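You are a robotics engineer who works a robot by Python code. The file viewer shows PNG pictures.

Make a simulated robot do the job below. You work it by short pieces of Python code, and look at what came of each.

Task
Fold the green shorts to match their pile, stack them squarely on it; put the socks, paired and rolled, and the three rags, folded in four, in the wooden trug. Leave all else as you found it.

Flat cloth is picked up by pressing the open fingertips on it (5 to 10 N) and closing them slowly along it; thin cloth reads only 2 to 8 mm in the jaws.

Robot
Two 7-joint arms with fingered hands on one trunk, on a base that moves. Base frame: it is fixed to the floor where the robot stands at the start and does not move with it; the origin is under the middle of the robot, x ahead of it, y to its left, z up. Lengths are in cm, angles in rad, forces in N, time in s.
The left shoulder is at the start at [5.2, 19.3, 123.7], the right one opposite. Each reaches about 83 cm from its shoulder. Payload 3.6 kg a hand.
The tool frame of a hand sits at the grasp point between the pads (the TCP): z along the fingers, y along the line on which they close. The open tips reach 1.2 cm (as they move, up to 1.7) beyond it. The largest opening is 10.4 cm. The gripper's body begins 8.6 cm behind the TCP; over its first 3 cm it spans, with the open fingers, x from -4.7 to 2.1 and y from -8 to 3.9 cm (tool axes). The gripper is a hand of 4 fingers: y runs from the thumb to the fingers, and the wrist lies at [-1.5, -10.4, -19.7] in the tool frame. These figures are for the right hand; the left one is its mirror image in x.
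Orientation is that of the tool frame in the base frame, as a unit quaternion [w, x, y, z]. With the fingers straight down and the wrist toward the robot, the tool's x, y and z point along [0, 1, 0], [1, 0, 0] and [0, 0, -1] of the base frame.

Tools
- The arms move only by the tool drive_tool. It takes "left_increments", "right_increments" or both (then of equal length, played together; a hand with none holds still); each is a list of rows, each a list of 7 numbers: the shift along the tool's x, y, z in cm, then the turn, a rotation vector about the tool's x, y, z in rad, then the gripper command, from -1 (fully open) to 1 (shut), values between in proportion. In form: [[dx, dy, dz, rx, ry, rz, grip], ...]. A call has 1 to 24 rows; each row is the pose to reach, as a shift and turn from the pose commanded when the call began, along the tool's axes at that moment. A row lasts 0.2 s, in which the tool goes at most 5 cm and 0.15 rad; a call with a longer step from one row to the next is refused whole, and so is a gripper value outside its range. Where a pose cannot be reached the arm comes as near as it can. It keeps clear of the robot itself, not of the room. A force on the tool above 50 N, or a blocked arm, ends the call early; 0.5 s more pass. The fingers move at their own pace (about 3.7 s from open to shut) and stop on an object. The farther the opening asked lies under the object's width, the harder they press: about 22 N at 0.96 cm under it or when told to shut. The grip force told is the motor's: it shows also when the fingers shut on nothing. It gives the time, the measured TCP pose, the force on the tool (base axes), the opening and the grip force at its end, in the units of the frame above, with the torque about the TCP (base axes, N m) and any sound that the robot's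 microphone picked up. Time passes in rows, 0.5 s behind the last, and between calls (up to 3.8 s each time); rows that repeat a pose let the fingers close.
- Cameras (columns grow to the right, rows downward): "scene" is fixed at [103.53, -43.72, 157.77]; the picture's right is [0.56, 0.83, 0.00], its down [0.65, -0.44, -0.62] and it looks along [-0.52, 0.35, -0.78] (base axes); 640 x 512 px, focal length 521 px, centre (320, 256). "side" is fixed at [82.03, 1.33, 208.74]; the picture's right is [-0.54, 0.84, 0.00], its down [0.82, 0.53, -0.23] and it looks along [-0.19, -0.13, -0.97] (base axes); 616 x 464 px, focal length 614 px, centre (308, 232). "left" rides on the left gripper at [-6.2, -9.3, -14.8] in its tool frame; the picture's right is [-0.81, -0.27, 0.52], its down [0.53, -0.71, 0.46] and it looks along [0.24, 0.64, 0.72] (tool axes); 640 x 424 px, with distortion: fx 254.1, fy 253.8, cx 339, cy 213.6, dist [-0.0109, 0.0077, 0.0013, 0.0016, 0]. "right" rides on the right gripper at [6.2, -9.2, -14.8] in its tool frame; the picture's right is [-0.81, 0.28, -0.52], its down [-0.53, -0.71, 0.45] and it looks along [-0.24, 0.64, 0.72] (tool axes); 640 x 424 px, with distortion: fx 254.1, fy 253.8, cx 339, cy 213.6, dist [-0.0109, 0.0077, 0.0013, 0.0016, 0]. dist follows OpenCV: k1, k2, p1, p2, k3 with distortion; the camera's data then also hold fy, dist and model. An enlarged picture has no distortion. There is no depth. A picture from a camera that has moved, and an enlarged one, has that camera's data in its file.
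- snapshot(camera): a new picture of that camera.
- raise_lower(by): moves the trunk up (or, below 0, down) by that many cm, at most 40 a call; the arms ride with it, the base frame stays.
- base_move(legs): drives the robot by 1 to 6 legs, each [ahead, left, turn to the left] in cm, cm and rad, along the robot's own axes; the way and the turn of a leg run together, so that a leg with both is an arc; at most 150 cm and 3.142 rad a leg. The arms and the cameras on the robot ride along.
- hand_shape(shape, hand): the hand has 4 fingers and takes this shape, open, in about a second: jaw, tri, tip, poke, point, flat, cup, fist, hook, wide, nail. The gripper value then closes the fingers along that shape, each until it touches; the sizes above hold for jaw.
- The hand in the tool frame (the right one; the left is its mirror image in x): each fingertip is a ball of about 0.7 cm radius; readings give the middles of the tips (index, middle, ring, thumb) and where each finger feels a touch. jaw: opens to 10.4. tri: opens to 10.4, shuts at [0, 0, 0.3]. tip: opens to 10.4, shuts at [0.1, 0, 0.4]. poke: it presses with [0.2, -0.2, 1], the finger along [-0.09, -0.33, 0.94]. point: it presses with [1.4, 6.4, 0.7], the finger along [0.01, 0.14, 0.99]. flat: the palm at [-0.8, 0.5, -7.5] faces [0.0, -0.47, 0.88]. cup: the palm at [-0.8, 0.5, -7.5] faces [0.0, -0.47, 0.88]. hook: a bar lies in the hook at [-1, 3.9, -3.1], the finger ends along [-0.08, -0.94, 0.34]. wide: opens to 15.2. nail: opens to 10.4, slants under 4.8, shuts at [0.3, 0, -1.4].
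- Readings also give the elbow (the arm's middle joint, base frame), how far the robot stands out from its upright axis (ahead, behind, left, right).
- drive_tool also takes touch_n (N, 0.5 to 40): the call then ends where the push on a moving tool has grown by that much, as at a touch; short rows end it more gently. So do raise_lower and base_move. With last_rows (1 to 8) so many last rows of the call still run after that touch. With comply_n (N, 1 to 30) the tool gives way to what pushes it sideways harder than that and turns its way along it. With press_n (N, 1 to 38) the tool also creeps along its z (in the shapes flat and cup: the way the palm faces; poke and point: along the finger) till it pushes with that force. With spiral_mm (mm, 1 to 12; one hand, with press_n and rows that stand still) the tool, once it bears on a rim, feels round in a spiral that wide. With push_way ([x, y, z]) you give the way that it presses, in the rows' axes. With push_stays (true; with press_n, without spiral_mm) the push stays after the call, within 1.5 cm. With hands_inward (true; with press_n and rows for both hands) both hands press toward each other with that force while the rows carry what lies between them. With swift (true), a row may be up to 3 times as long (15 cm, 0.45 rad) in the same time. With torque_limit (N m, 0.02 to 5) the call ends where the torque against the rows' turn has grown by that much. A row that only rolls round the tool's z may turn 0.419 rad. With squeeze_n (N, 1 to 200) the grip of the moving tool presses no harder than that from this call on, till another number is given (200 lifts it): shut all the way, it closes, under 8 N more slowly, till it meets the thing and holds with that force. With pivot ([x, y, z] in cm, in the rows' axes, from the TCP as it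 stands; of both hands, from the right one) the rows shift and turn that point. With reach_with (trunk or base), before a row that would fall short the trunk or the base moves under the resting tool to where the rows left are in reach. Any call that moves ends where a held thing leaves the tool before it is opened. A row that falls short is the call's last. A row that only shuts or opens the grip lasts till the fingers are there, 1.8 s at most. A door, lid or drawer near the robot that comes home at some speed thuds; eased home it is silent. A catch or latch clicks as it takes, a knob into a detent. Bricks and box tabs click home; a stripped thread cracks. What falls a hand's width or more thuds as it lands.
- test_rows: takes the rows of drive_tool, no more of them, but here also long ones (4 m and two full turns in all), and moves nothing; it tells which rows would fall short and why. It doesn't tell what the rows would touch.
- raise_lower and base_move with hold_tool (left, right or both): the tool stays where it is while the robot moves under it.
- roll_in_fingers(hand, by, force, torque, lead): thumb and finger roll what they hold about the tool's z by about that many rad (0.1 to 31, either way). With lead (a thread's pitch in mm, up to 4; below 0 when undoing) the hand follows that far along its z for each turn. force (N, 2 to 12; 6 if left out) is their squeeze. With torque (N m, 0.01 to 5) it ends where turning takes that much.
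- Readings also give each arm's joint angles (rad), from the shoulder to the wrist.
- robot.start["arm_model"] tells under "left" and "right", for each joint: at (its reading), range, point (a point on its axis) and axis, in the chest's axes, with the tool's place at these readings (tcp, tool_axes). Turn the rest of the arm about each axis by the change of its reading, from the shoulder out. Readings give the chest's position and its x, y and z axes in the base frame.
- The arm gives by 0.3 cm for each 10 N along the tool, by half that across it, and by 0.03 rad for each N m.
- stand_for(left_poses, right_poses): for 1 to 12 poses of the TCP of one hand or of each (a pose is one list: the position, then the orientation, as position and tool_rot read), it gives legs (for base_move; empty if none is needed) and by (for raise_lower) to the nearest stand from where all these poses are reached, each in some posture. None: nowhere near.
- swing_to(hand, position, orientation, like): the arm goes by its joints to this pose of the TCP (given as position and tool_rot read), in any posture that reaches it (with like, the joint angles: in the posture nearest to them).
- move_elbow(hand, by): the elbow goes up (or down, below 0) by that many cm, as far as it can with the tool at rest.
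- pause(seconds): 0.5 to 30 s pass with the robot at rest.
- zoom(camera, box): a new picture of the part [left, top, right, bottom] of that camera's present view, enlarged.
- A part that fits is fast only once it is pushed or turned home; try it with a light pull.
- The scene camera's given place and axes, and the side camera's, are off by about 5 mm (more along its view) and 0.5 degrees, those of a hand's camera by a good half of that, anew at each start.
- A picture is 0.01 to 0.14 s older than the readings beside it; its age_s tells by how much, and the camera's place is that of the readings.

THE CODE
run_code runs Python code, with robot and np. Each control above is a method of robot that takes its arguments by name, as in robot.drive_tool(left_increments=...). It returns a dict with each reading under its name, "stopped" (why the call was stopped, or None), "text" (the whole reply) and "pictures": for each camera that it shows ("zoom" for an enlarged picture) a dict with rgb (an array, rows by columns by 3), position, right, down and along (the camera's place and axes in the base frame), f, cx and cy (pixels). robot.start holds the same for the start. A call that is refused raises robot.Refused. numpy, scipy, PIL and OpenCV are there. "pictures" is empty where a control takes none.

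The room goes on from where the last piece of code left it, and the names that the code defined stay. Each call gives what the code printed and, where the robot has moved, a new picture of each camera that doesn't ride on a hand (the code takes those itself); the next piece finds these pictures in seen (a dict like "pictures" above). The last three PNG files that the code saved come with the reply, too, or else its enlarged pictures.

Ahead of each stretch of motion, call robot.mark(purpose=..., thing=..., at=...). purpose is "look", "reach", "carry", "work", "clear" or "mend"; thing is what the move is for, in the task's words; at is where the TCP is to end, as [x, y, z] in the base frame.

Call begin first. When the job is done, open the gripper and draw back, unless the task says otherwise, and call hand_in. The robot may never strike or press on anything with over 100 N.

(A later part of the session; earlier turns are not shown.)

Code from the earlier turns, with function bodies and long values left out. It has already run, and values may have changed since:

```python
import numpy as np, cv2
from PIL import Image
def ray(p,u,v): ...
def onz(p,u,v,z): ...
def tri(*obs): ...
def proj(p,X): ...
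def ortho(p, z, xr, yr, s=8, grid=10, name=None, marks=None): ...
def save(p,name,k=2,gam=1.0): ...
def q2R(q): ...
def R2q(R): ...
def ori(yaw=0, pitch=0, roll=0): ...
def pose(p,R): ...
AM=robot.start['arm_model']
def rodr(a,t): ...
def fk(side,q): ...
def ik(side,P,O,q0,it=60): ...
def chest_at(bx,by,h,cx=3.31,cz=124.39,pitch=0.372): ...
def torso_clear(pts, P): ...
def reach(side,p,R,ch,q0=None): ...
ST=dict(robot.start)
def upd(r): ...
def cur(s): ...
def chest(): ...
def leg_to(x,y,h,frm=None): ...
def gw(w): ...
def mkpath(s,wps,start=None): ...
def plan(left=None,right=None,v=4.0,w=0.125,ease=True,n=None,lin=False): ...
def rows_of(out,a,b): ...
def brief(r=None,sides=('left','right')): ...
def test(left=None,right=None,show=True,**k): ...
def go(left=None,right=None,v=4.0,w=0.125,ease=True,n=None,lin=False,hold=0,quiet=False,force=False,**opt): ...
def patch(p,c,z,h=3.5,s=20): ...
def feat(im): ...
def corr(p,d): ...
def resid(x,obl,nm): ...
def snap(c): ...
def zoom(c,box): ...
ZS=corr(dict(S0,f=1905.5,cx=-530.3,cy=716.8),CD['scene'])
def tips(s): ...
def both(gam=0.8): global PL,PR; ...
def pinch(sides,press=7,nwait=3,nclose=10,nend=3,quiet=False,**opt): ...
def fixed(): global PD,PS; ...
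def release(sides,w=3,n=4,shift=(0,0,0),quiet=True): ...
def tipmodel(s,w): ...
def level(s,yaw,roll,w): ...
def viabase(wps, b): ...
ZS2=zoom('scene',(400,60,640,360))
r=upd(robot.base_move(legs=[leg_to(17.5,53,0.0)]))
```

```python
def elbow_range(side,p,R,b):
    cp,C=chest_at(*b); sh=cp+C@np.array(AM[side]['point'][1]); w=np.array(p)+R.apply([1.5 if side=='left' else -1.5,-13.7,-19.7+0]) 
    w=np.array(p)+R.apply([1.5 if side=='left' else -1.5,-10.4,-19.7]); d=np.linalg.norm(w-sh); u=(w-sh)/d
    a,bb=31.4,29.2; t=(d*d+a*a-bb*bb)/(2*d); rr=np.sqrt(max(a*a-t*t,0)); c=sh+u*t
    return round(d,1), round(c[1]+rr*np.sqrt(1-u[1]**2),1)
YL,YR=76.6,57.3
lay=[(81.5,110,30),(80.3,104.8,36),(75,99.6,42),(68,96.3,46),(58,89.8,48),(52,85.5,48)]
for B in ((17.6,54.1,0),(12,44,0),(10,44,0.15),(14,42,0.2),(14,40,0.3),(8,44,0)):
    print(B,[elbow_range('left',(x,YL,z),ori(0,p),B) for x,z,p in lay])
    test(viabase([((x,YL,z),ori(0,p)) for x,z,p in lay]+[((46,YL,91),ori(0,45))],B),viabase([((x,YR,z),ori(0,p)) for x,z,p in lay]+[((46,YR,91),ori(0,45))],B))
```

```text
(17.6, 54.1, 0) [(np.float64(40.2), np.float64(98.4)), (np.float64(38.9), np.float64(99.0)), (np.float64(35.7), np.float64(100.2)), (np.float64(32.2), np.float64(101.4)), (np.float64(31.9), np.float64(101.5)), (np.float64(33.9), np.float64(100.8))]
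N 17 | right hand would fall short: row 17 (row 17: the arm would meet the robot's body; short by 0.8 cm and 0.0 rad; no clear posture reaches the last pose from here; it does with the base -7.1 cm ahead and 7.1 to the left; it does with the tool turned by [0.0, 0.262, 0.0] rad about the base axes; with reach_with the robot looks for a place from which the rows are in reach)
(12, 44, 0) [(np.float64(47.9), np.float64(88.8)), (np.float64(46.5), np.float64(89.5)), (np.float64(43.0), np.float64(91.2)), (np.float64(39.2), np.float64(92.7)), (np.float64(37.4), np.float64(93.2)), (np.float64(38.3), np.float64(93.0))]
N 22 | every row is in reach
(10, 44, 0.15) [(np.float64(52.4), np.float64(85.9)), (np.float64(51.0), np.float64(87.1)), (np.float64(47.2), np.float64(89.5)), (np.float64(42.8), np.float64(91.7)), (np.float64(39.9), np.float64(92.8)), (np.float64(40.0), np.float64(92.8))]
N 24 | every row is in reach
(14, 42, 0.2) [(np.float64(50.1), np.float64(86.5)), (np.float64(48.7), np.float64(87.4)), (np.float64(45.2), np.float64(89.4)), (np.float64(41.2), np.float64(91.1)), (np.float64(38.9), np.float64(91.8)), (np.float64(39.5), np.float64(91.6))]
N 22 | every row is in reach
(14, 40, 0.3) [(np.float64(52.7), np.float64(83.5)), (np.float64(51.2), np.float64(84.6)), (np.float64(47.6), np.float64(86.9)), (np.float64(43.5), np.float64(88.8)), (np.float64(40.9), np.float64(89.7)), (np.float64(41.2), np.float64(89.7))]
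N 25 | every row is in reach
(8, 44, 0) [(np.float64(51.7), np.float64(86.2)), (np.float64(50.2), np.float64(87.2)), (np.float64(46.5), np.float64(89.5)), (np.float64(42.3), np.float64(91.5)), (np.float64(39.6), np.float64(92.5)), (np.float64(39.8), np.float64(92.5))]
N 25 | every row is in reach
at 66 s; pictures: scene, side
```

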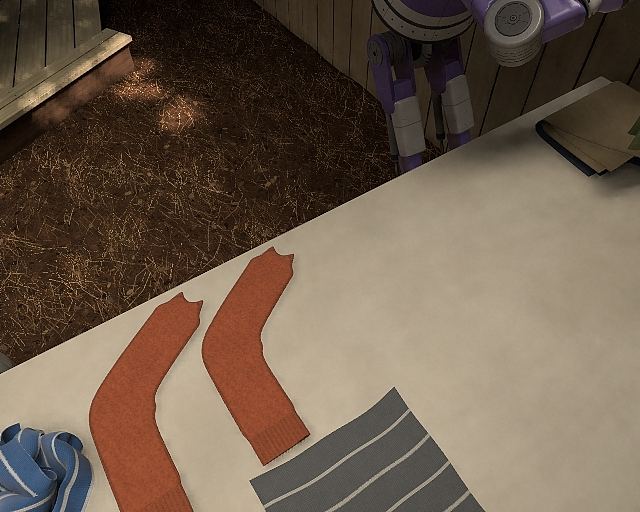

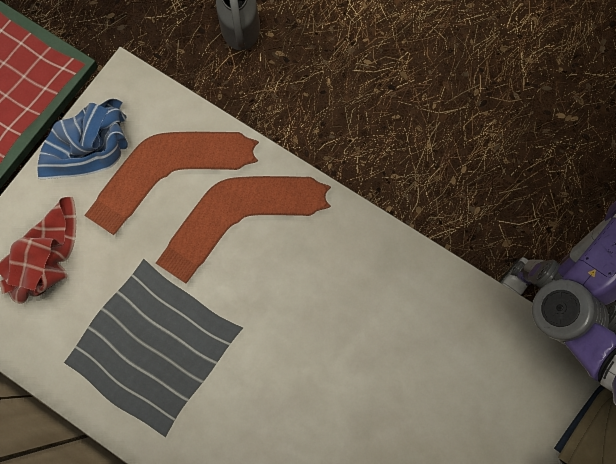

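```python
robot.mark(purpose="carry",thing="green shorts",at=[81.3,76.6,110.5])
r=upd(robot.base_move(legs=[leg_to(12,43,0.0)],hold_tool='both')); brief(r)
r=go([((78,75.8,111.3),ori(0,22)),((81.3,YL,110.7),ori(0,32))],[((78,56.5,111.3),ori(0,22)),((81.3,YR,110.7),ori(0,32))],v=2)
both(0.6)
```

```text
>> stops so far: 1
left [ 74.43  75.18 110.43] z [ 0.21 -0.   -0.98] y [ 0.98 -0.02  0.21] F [-0.1, -0.2, -0.3] w 0.85 ff 22.2 elb [36.6, 84.6, 112.71]
right [ 74.07  55.93 110.48] z [ 0.21 -0.   -0.98] y [ 0.98 -0.01  0.21] F [0.0, 0.9, -1.1] w 1.37 ff 21.6 elb [47.2, 31.2, 115.9]
t 68.7 base [12.48, 43.18, 0.007] chest [15.79, 43.2, 124.39] pitch 0.373 [-46.4, 7.2]
>> left joints allow a turn about the tool's z of: [1.571, -1.047]
>> right joints allow a turn about the tool's z of: [0.524, -1.571]
>> stops so far: 1
left [ 81.3   76.58 110.75] z [ 0.53  0.   -0.85] y [ 0.85 -0.    0.53] F [0.1, -0.1, -1.4] w 0.77 ff 21.8 elb [36.3, 83.4, 109.8]
right [ 81.23  57.32 110.79] z [ 0.53  0.   -0.85] y [0.85 0.   0.53] F [-0.3, 0.8, -0.8] w 1.28 ff 21.9 elb [48.0, 30.5, 118.7]
t 70.3 base [12.47, 43.17, 0.007] chest [15.79, 43.17, 124.34] pitch 0.374 [-46.4, 7.2]
at 70 s; pictures: scene, side, a.png, b.png
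```

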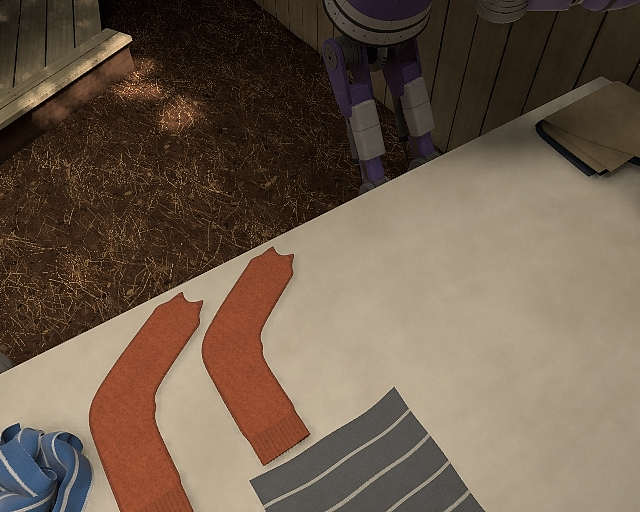

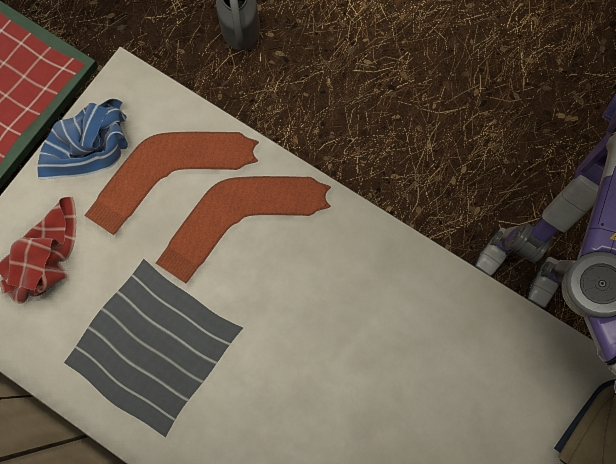

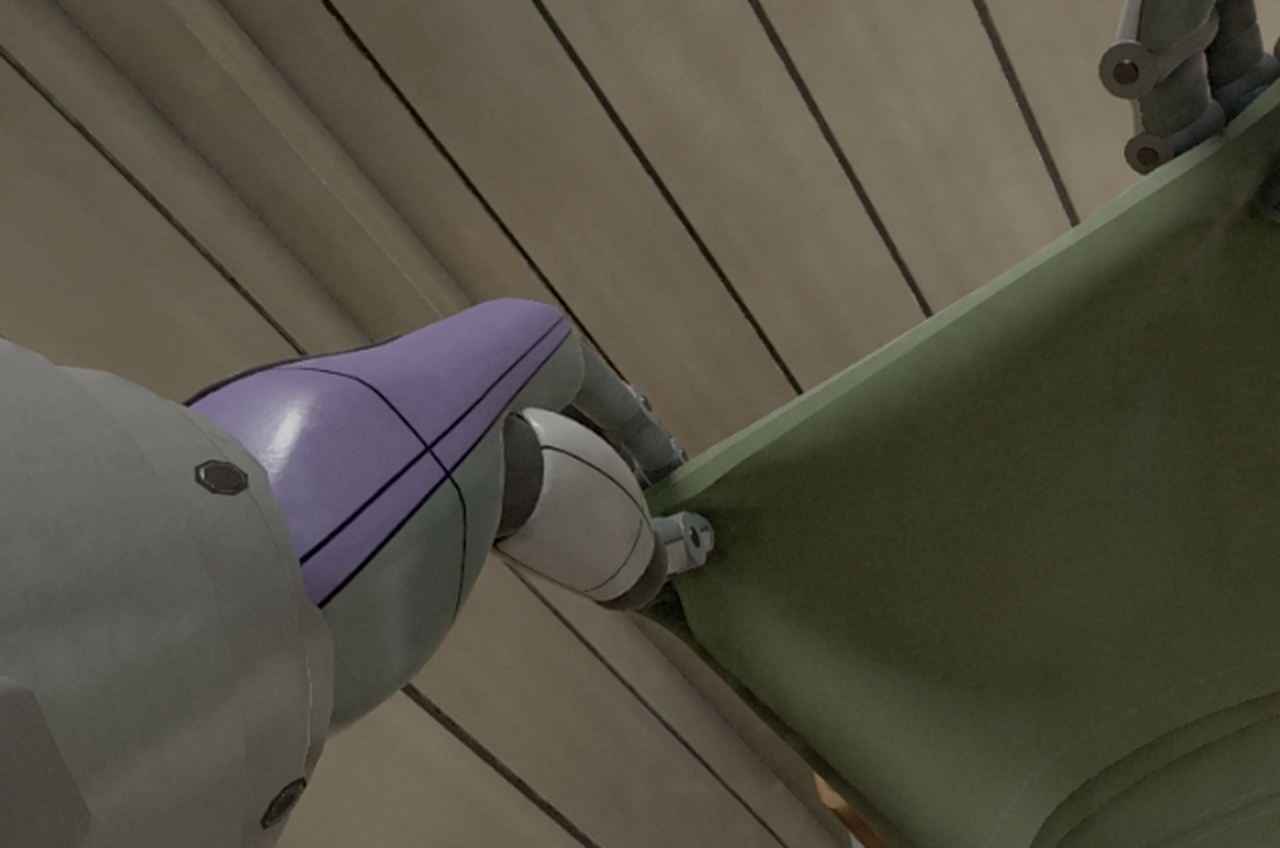

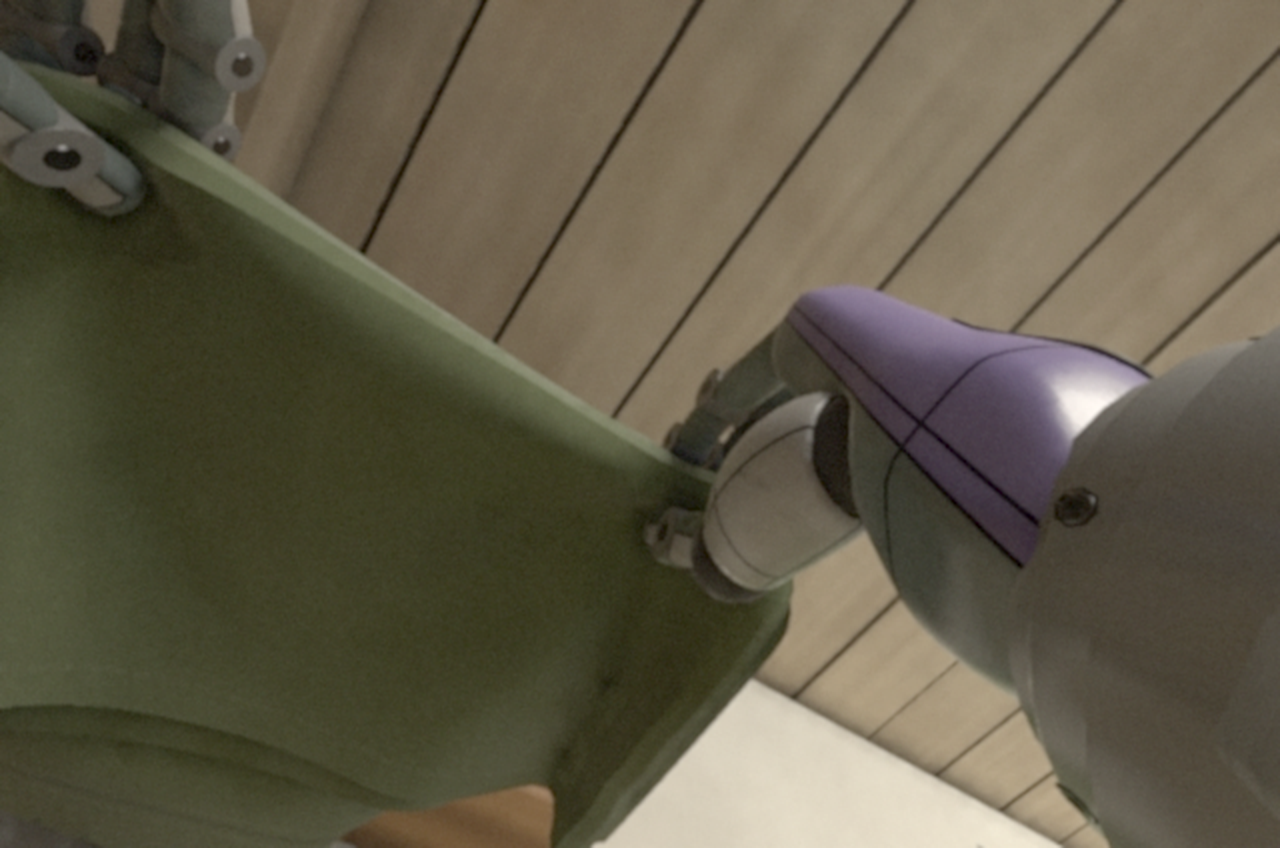

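```python
lay=[(80.3,105.3,38),(75.5,100.3,44),(68,97,47),(58.5,90.3,48),(52.6,86,48)]
robot.mark(purpose="carry",thing="green shorts",at=[52.6,76.6,86])
r=go([((x,YL,z),ori(0,p)) for x,z,p in lay],[((x,YR,z),ori(0,p)) for x,z,p in lay],v=3.2)
both(0.6)
ZS2=zoom('scene',(500,30,640,200)); save(ZS2,'c.png',2,0.6)
```

```text
>> left joints allow a turn about the tool's z of: [4.014, -0.524]
>> right joints allow a turn about the tool's z of: [1.047, -2.618]
>> stops so far: 1
left [52.58 76.47 85.97] z [ 0.74 -0.01 -0.67] y [0.67 0.   0.74] F [0.8, 0.0, -0.2] w 0.7 ff 21.9 elb [3.1, 75.4, 99.0]
right [52.61 57.34 86.01] z [ 0.74 -0.   -0.67] y [ 0.67 -0.    0.74] F [0.6, 0.8, 0.1] w 1.24 ff 21.7 elb [33.3, 27.6, 96.7]
t 74.0 base [12.47, 43.17, 0.007] chest [15.78, 43.14, 124.35] pitch 0.373 [-46.4, 7.2]
at 74 s; pictures: scene, side, a.png, b.png, c.png
```

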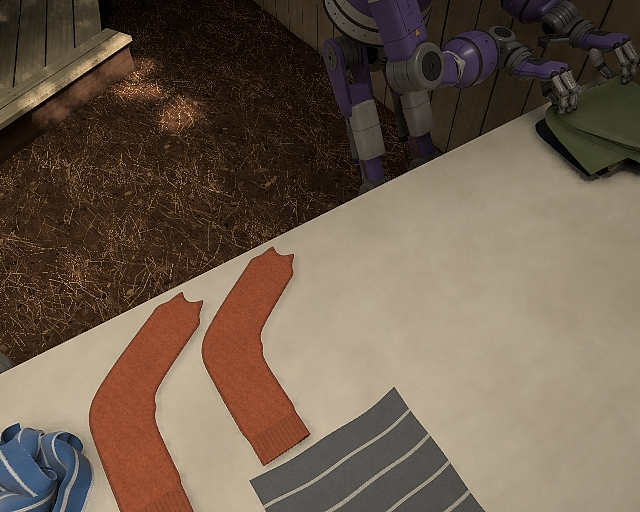

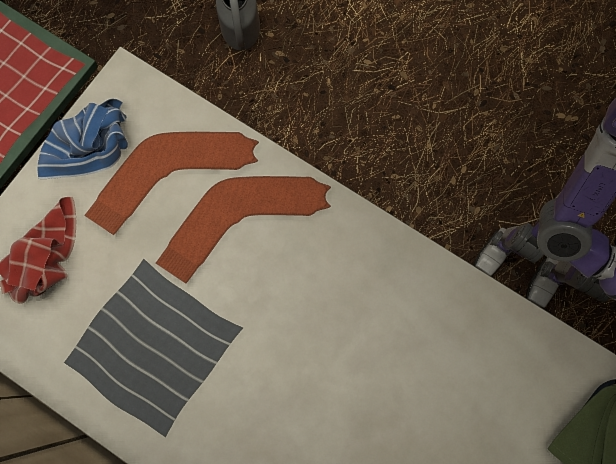

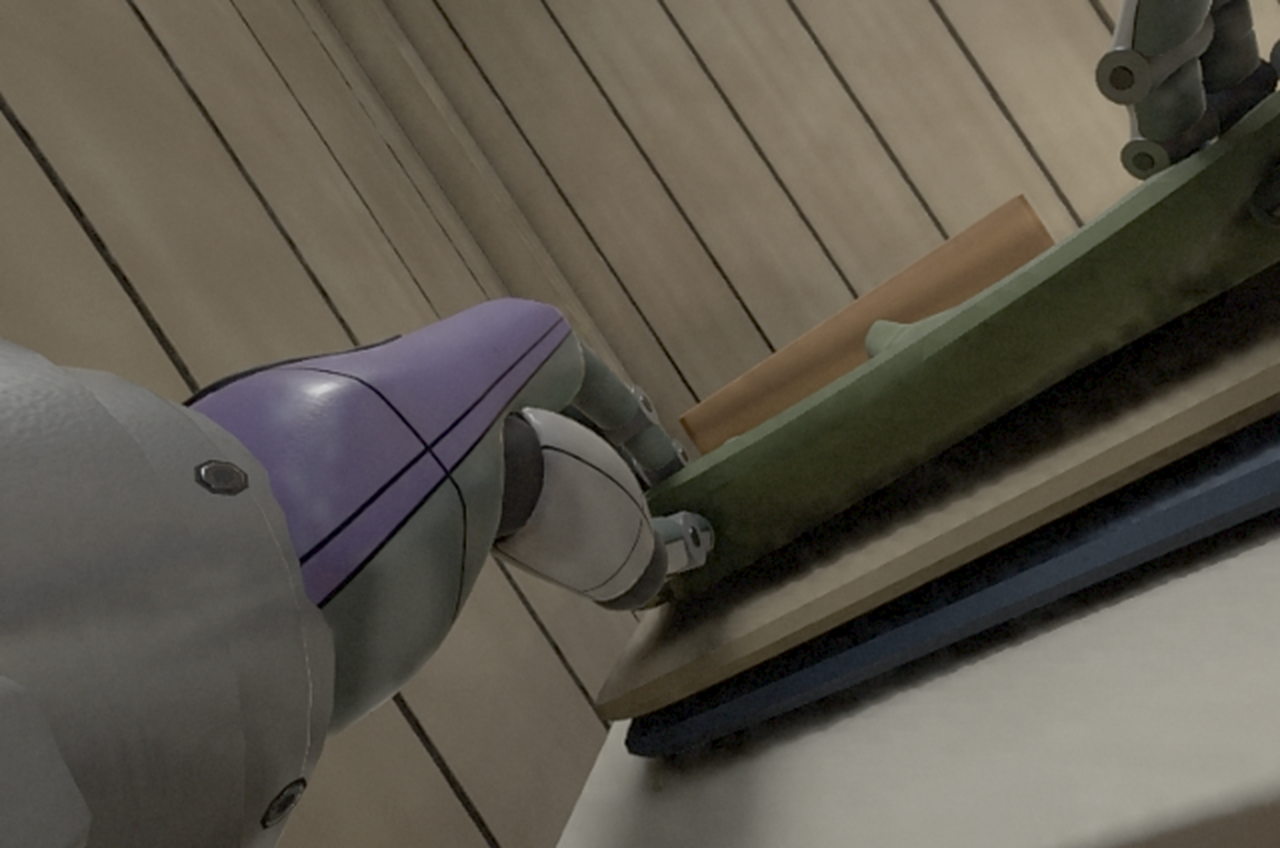

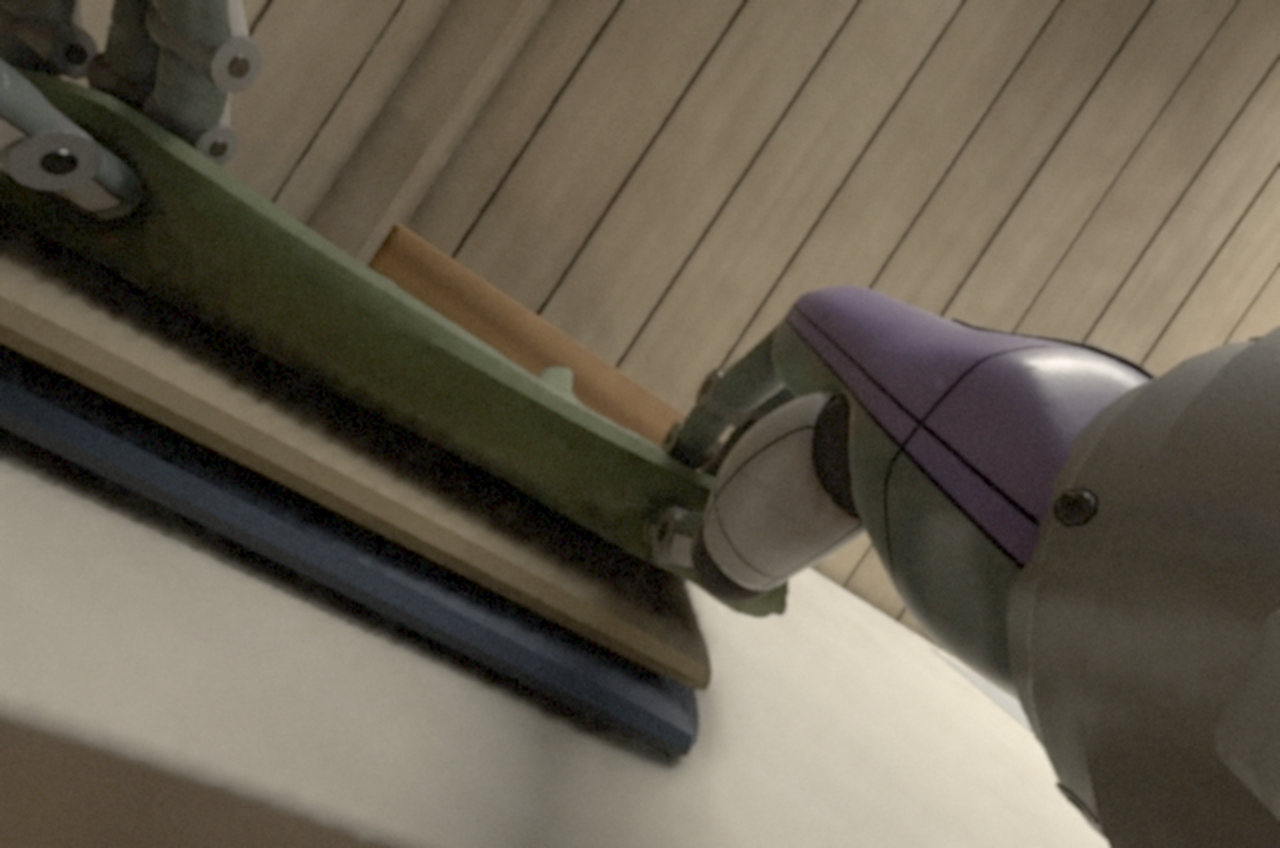

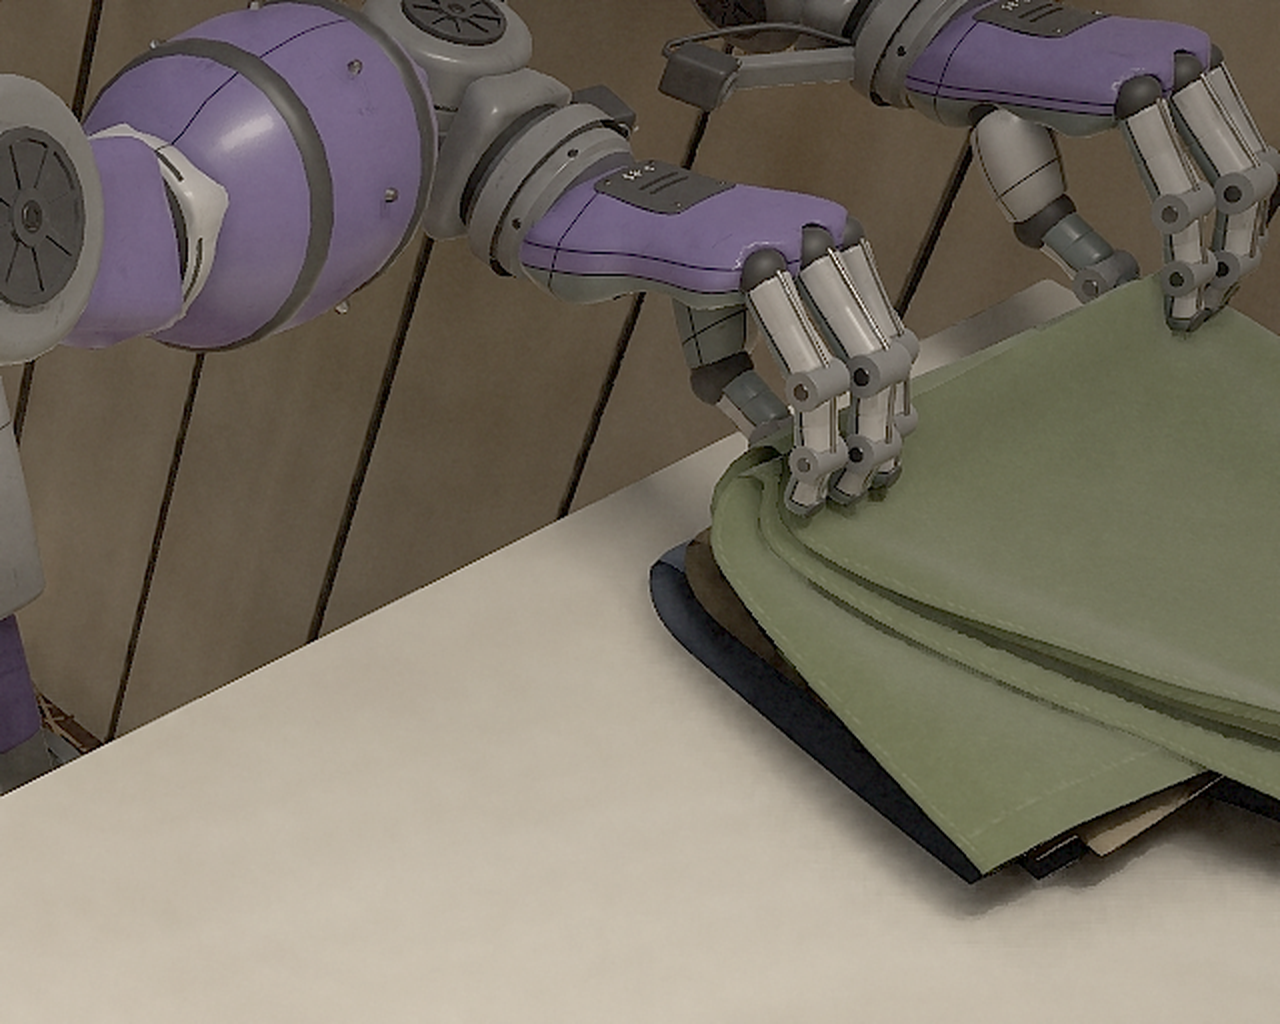

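```python
ZD=zoom('side',(526,374,616,464)); save(ZD,'a.png',2,0.6)
print(ZD['rgb'].shape)
print('waist ridge',tri((PL,882/2,321/2),(PR,555/2,367/2)))
print('tan corners', tri((PL,603/2,712/2),(ZS,835/1.5,115/1.5)), tri((PR,708/2,680/2),(ZS,424/1.5,328/1.5)))
ortho(ZS2,85,(42,80),(42,86),s=22,grid=5,name='b.png');
```

```text
(464, 616, 3)
waist ridge (array([70.54, 63.96, 87.54]), [0.05, 0.05])
tan corners (array([49.98, 81.51, 82.65]), [0.12, 0.12]) (array([49.87, 54.32, 82.5 ]), [0.09, 0.09])
at 74 s; pictures: a.png, b.png
```

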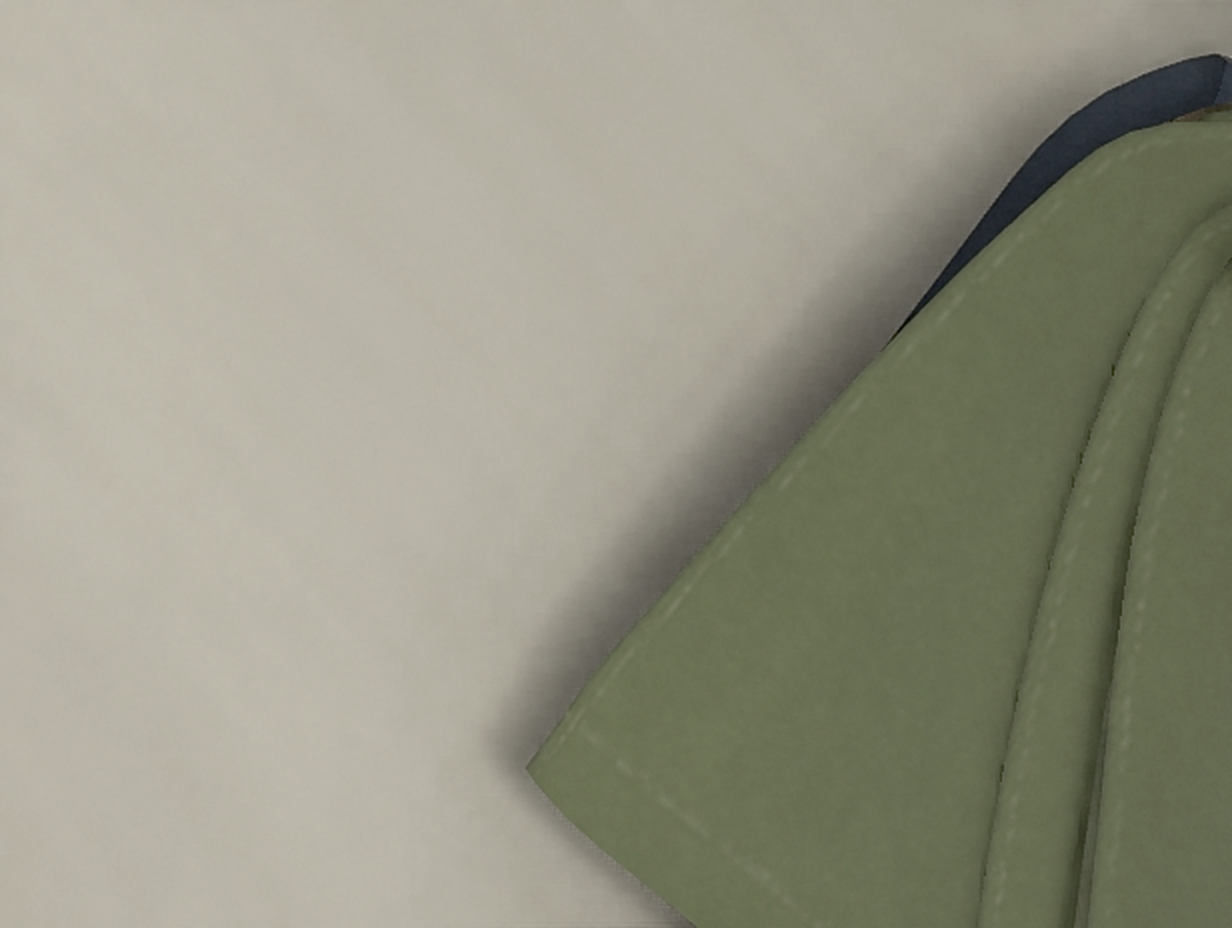

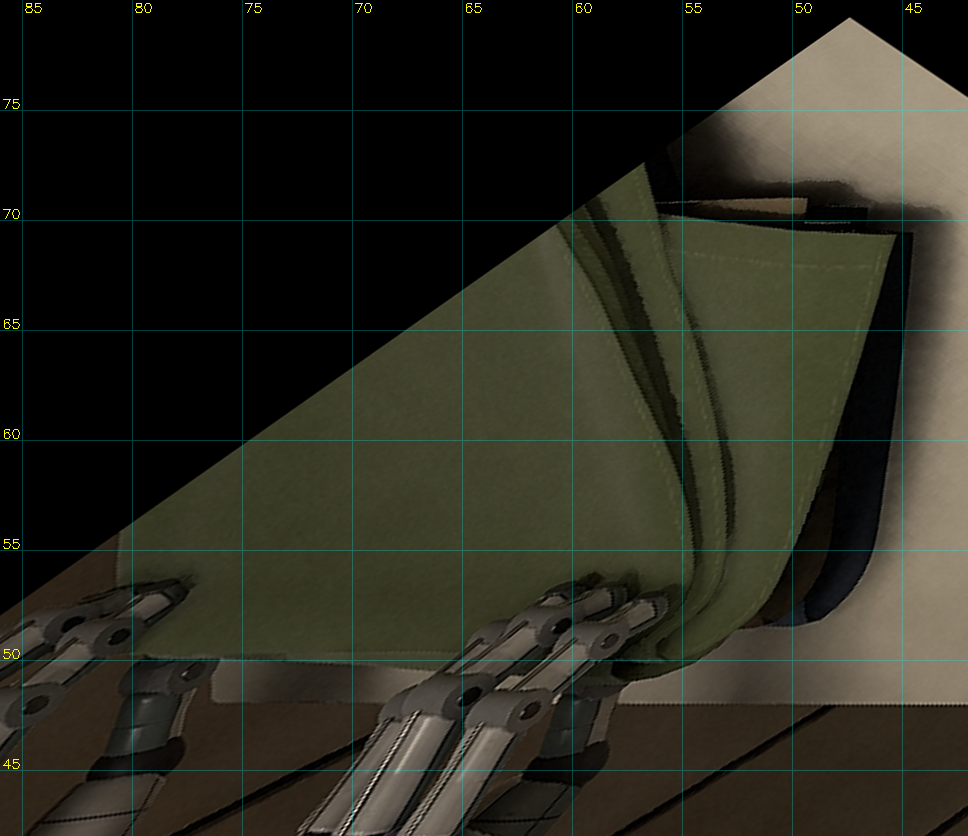

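```python
print('green hem',tri((ZD,526/2,768/2),(ZS2,985/2,873/2)))
for z in (85,85.5,86,86.5): print(z,'left edge',onz(ZS2,1279/2,340/2,z).round(1),'apex',onz(ZS2,1000/2,345/2,z).round(1))
# apex from the two hand cameras: epipolar match along the top outline
o,d=ray(PL,900/2,351/2)
for t in np.arange(14,24,1.0):
    X=o+d*t; u,v,_=proj(PR,X); print(X.round(1),round(u*2),round(v*2))
```

```text
green hem (array([68.  , 48.79, 82.19]), [0.08, 0.08])
85 left edge [56.  80.3 85. ] apex [50.1 70.9 85. ]
85.5 left edge [56.4 79.5 85.5] apex [50.4 70.1 85.5]
86 left edge [56.7 78.6 86. ] apex [50.8 69.4 86. ]
86.5 left edge [57.  77.8 86.5] apex [51.2 68.6 86.5]
[49.1 67.9 87.6] 393 298
[50.1 67.7 87.5] 409 309
[51.1 67.5 87.4] 423 319
[52.1 67.4 87.3] 436 327
[53.  67.2 87.2] 447 334
[54.  67.  87.1] 457 340
[55.  66.8 87. ] 466 346
[56.  66.7 86.9] 473 351
[57.  66.5 86.8] 480 356
[57.9 66.3 86.7] 487 360
at 74 s; pictures: none, as the robot has not moved
```

```python
robot.mark(purpose="carry",thing="green shorts",at=[52.2,77.4,85.9])
r=go([((52.2,77.4,85.9),ori(0,48))],[((52.2,58.2,85.9),ori(0,48))],n=2,quiet=True)
robot.mark(purpose="clear",thing="green shorts",at=[46,76,96])
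release(('left','right'),4.2,5,(-0.4,0,0.3))
wl=[((48,77.4,87.3),ori(0,46),gw(5)),((45.5,76,92),ori(0,35),gw(5)),((50,70,100),ori(-10,12),gw(5))]
wr=[((48,58.2,87.3),ori(0,46),gw(5)),((46,56,92),ori(0,35),gw(5)),((52,46,100),ori(10,10),gw(5))]
r=go(wl,wr,v=3)
both(0.6)
```

```text
N 9 | left hand would fall short: row 5, 6, 7, 8, 9 (row 5: joint 4 at its end (1 is at the shoulder); short by 0.4 cm and 0.017 rad; the last pose is in reach with the trunk moved by 5.0 cm; with reach_with the robot looks for a place from which the rows are in reach)
Traceback (most recent call last):
  File "code41", line 8, in <module>
    r=go(wl,wr,v=3)
  File "code11", line 22, in go
    if not force and not test(left,right,show=False,v=v,w=w,ease=ease,n=n,lin=lin): raise RuntimeError('path falls short; not run')
                                                                                    ^^^^^^^^^^^^^^^^^^^^^^^^^^^^^^^^^^^^^^^^^^^^^^^
RuntimeError: path falls short; not run
at 76 s; pictures: scene, side
```

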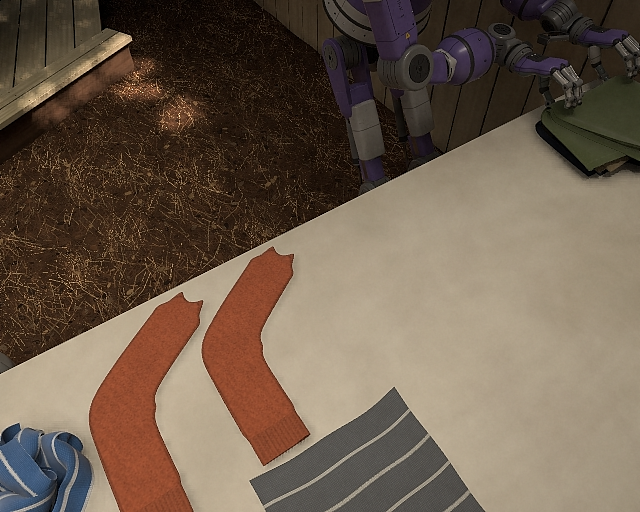

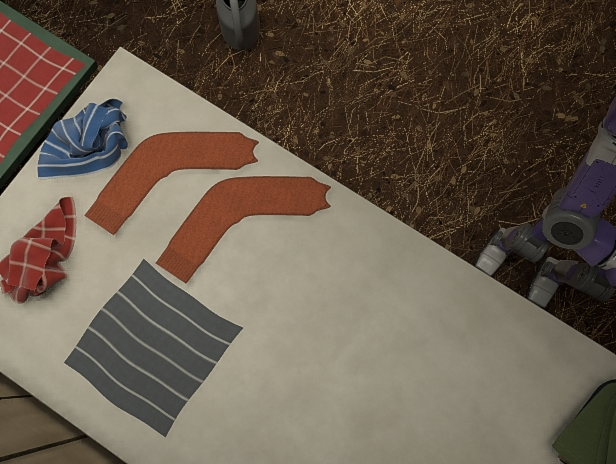

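```python
wl=[((48.2,77.4,87.3),ori(0,46),gw(5)),((49,77,92),ori(0,36),gw(5)),((60,74,101),ori(-5,8),gw(5))]
wr=[((48.2,58.2,87.3),ori(0,46),gw(5)),((49,56,92),ori(0,36),gw(5)),((58,46,101),ori(12,6),gw(5))]
print([elbow_range('left',w[0],w[1],ST['robot x, y, heading']) for w in wl])
r=go(wl,wr,v=3)
both(0.6)
ZS2=zoom('scene',(500,30,640,200)); save(ZS2,'c.png',2,0.6)
```

```text
[(np.float64(35.6), np.float64(93.3)), (np.float64(29.4), np.float64(93.9)), (np.float64(33.2), np.float64(93.3))]
>> left joints allow a turn about the tool's z of: [0.349, -2.269]
>> right joints allow a turn about the tool's z of: [0.175, -4.014]
>> stops so far: 1
left [ 60.08  73.96 100.87] z [ 0.13 -0.01 -0.99] y [ 0.99 -0.09  0.13] F [0.1, 0.5, 0.5] w 4.97 ff 0.1 elb [25.6, 91.9, 130.7]
right [ 58.11  45.98 100.98] z [ 0.1   0.03 -0.99] y [0.97 0.21 0.11] F [0.2, 0.1, 0.0] w 4.91 ff 0.2 elb [38.9, 21.0, 100.8]
t 78.9 base [12.47, 43.16, 0.007] chest [15.75, 43.14, 124.4] pitch 0.372 [-46.4, 7.2]
at 79 s; pictures: scene, side, a.png, b.png, c.png
```

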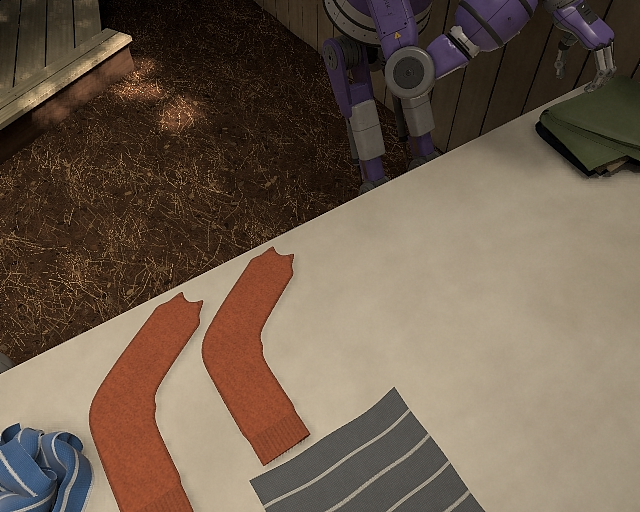

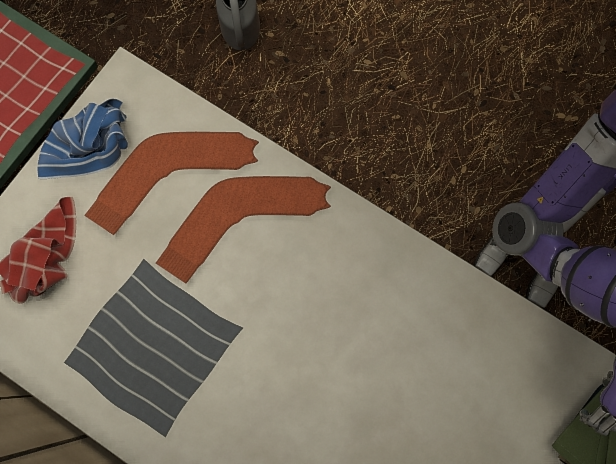

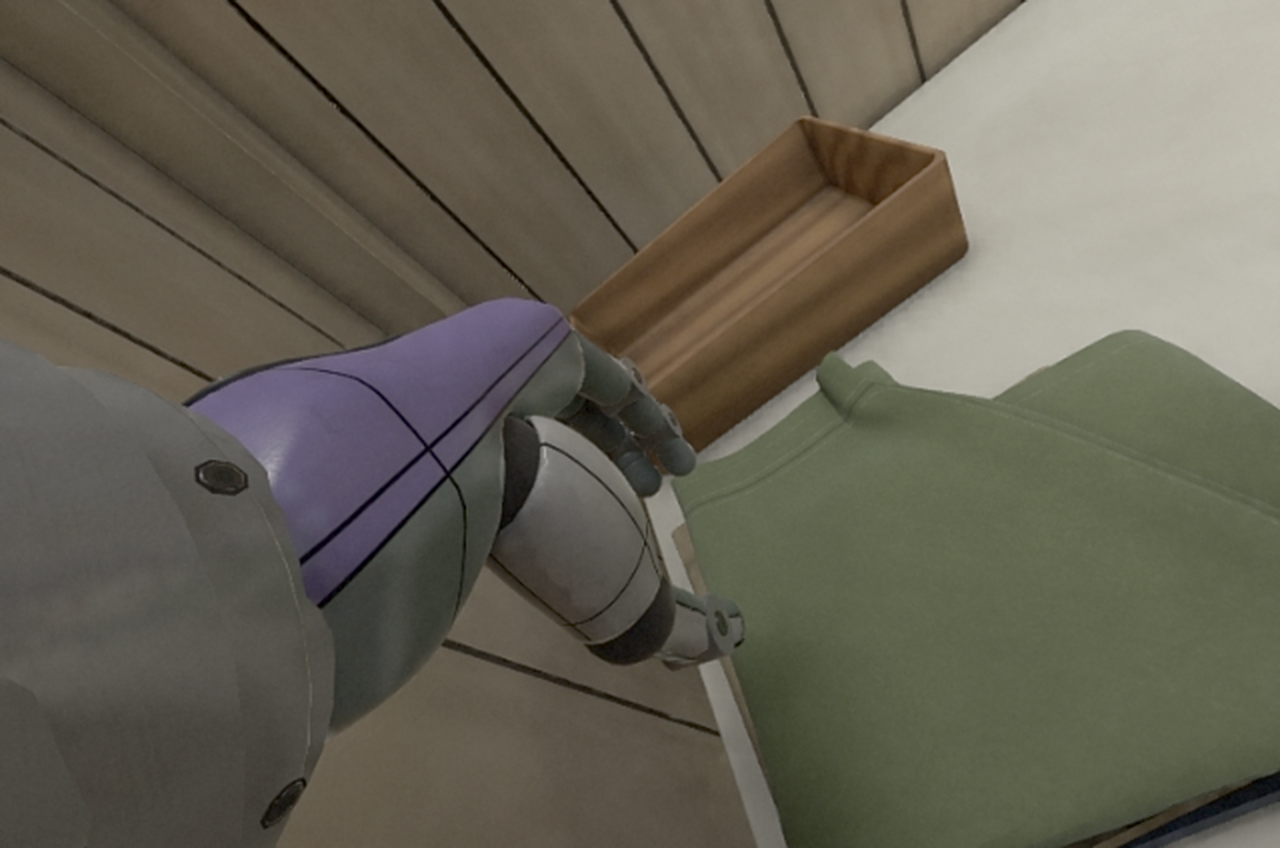

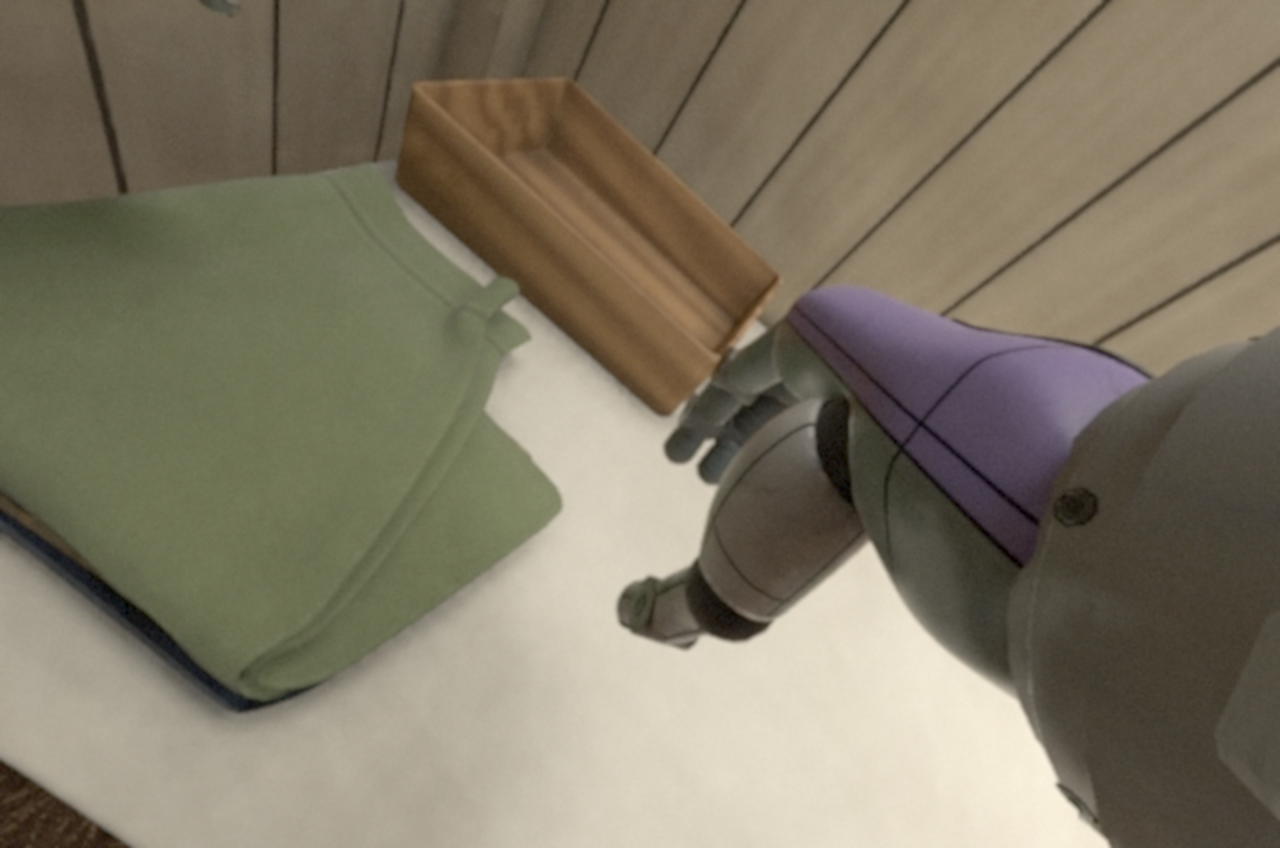

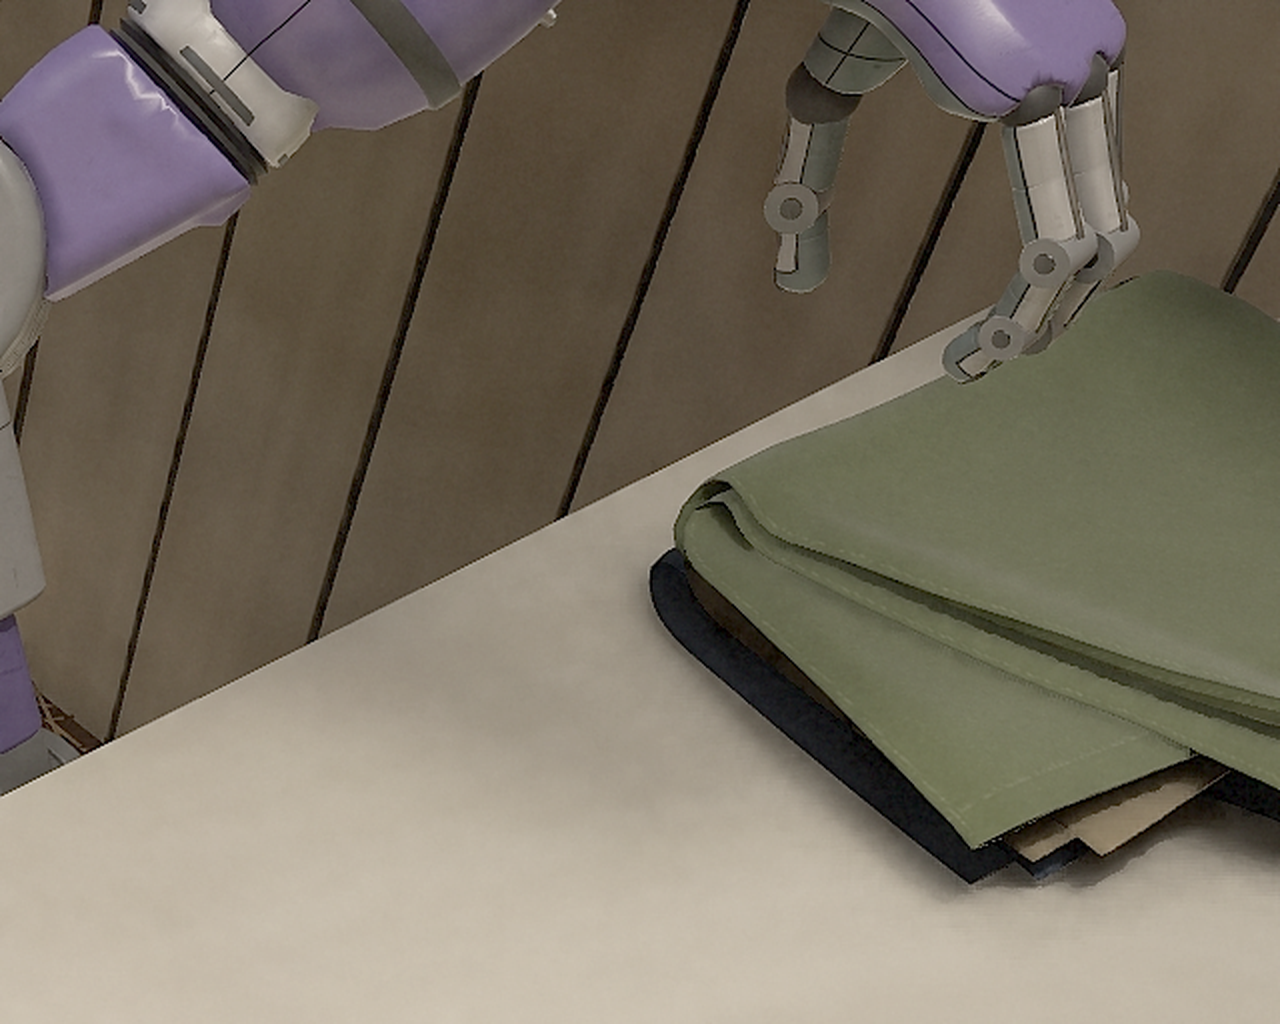

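```python
a=ortho(PL,84.3,(42,90),(42,88),s=14,grid=5); b=ortho(PR,84.3,(42,90),(42,88),s=14,grid=5)
Image.fromarray((255*(np.hstack([a,b])/255.)**0.6).astype('u1')).save('a.png')
zl=zoom('left',(385,160,475,225)); save(zl,'b.png',1.5,0.6); zr=zoom('right',(200,120,290,195)); save(zr,'c.png',1.5,0.6)
print(tri((PL,830/2,352/2),(PR,505/2,278/2)), tri((PL,873/2,362/2),(PR,528/2,336/2)), tri((PL,672/2,478/2),(PR,375/2,164/2)))
```

```text
(array([75.82, 63.5 , 88.78]), [0.1, 0.1]) (array([77.91, 60.63, 83.44]), [0.07, 0.07]) (array([79.51, 79.43, 84.99]), [0.25, 0.25])
at 79 s; pictures: a.png, b.png, c.png
```

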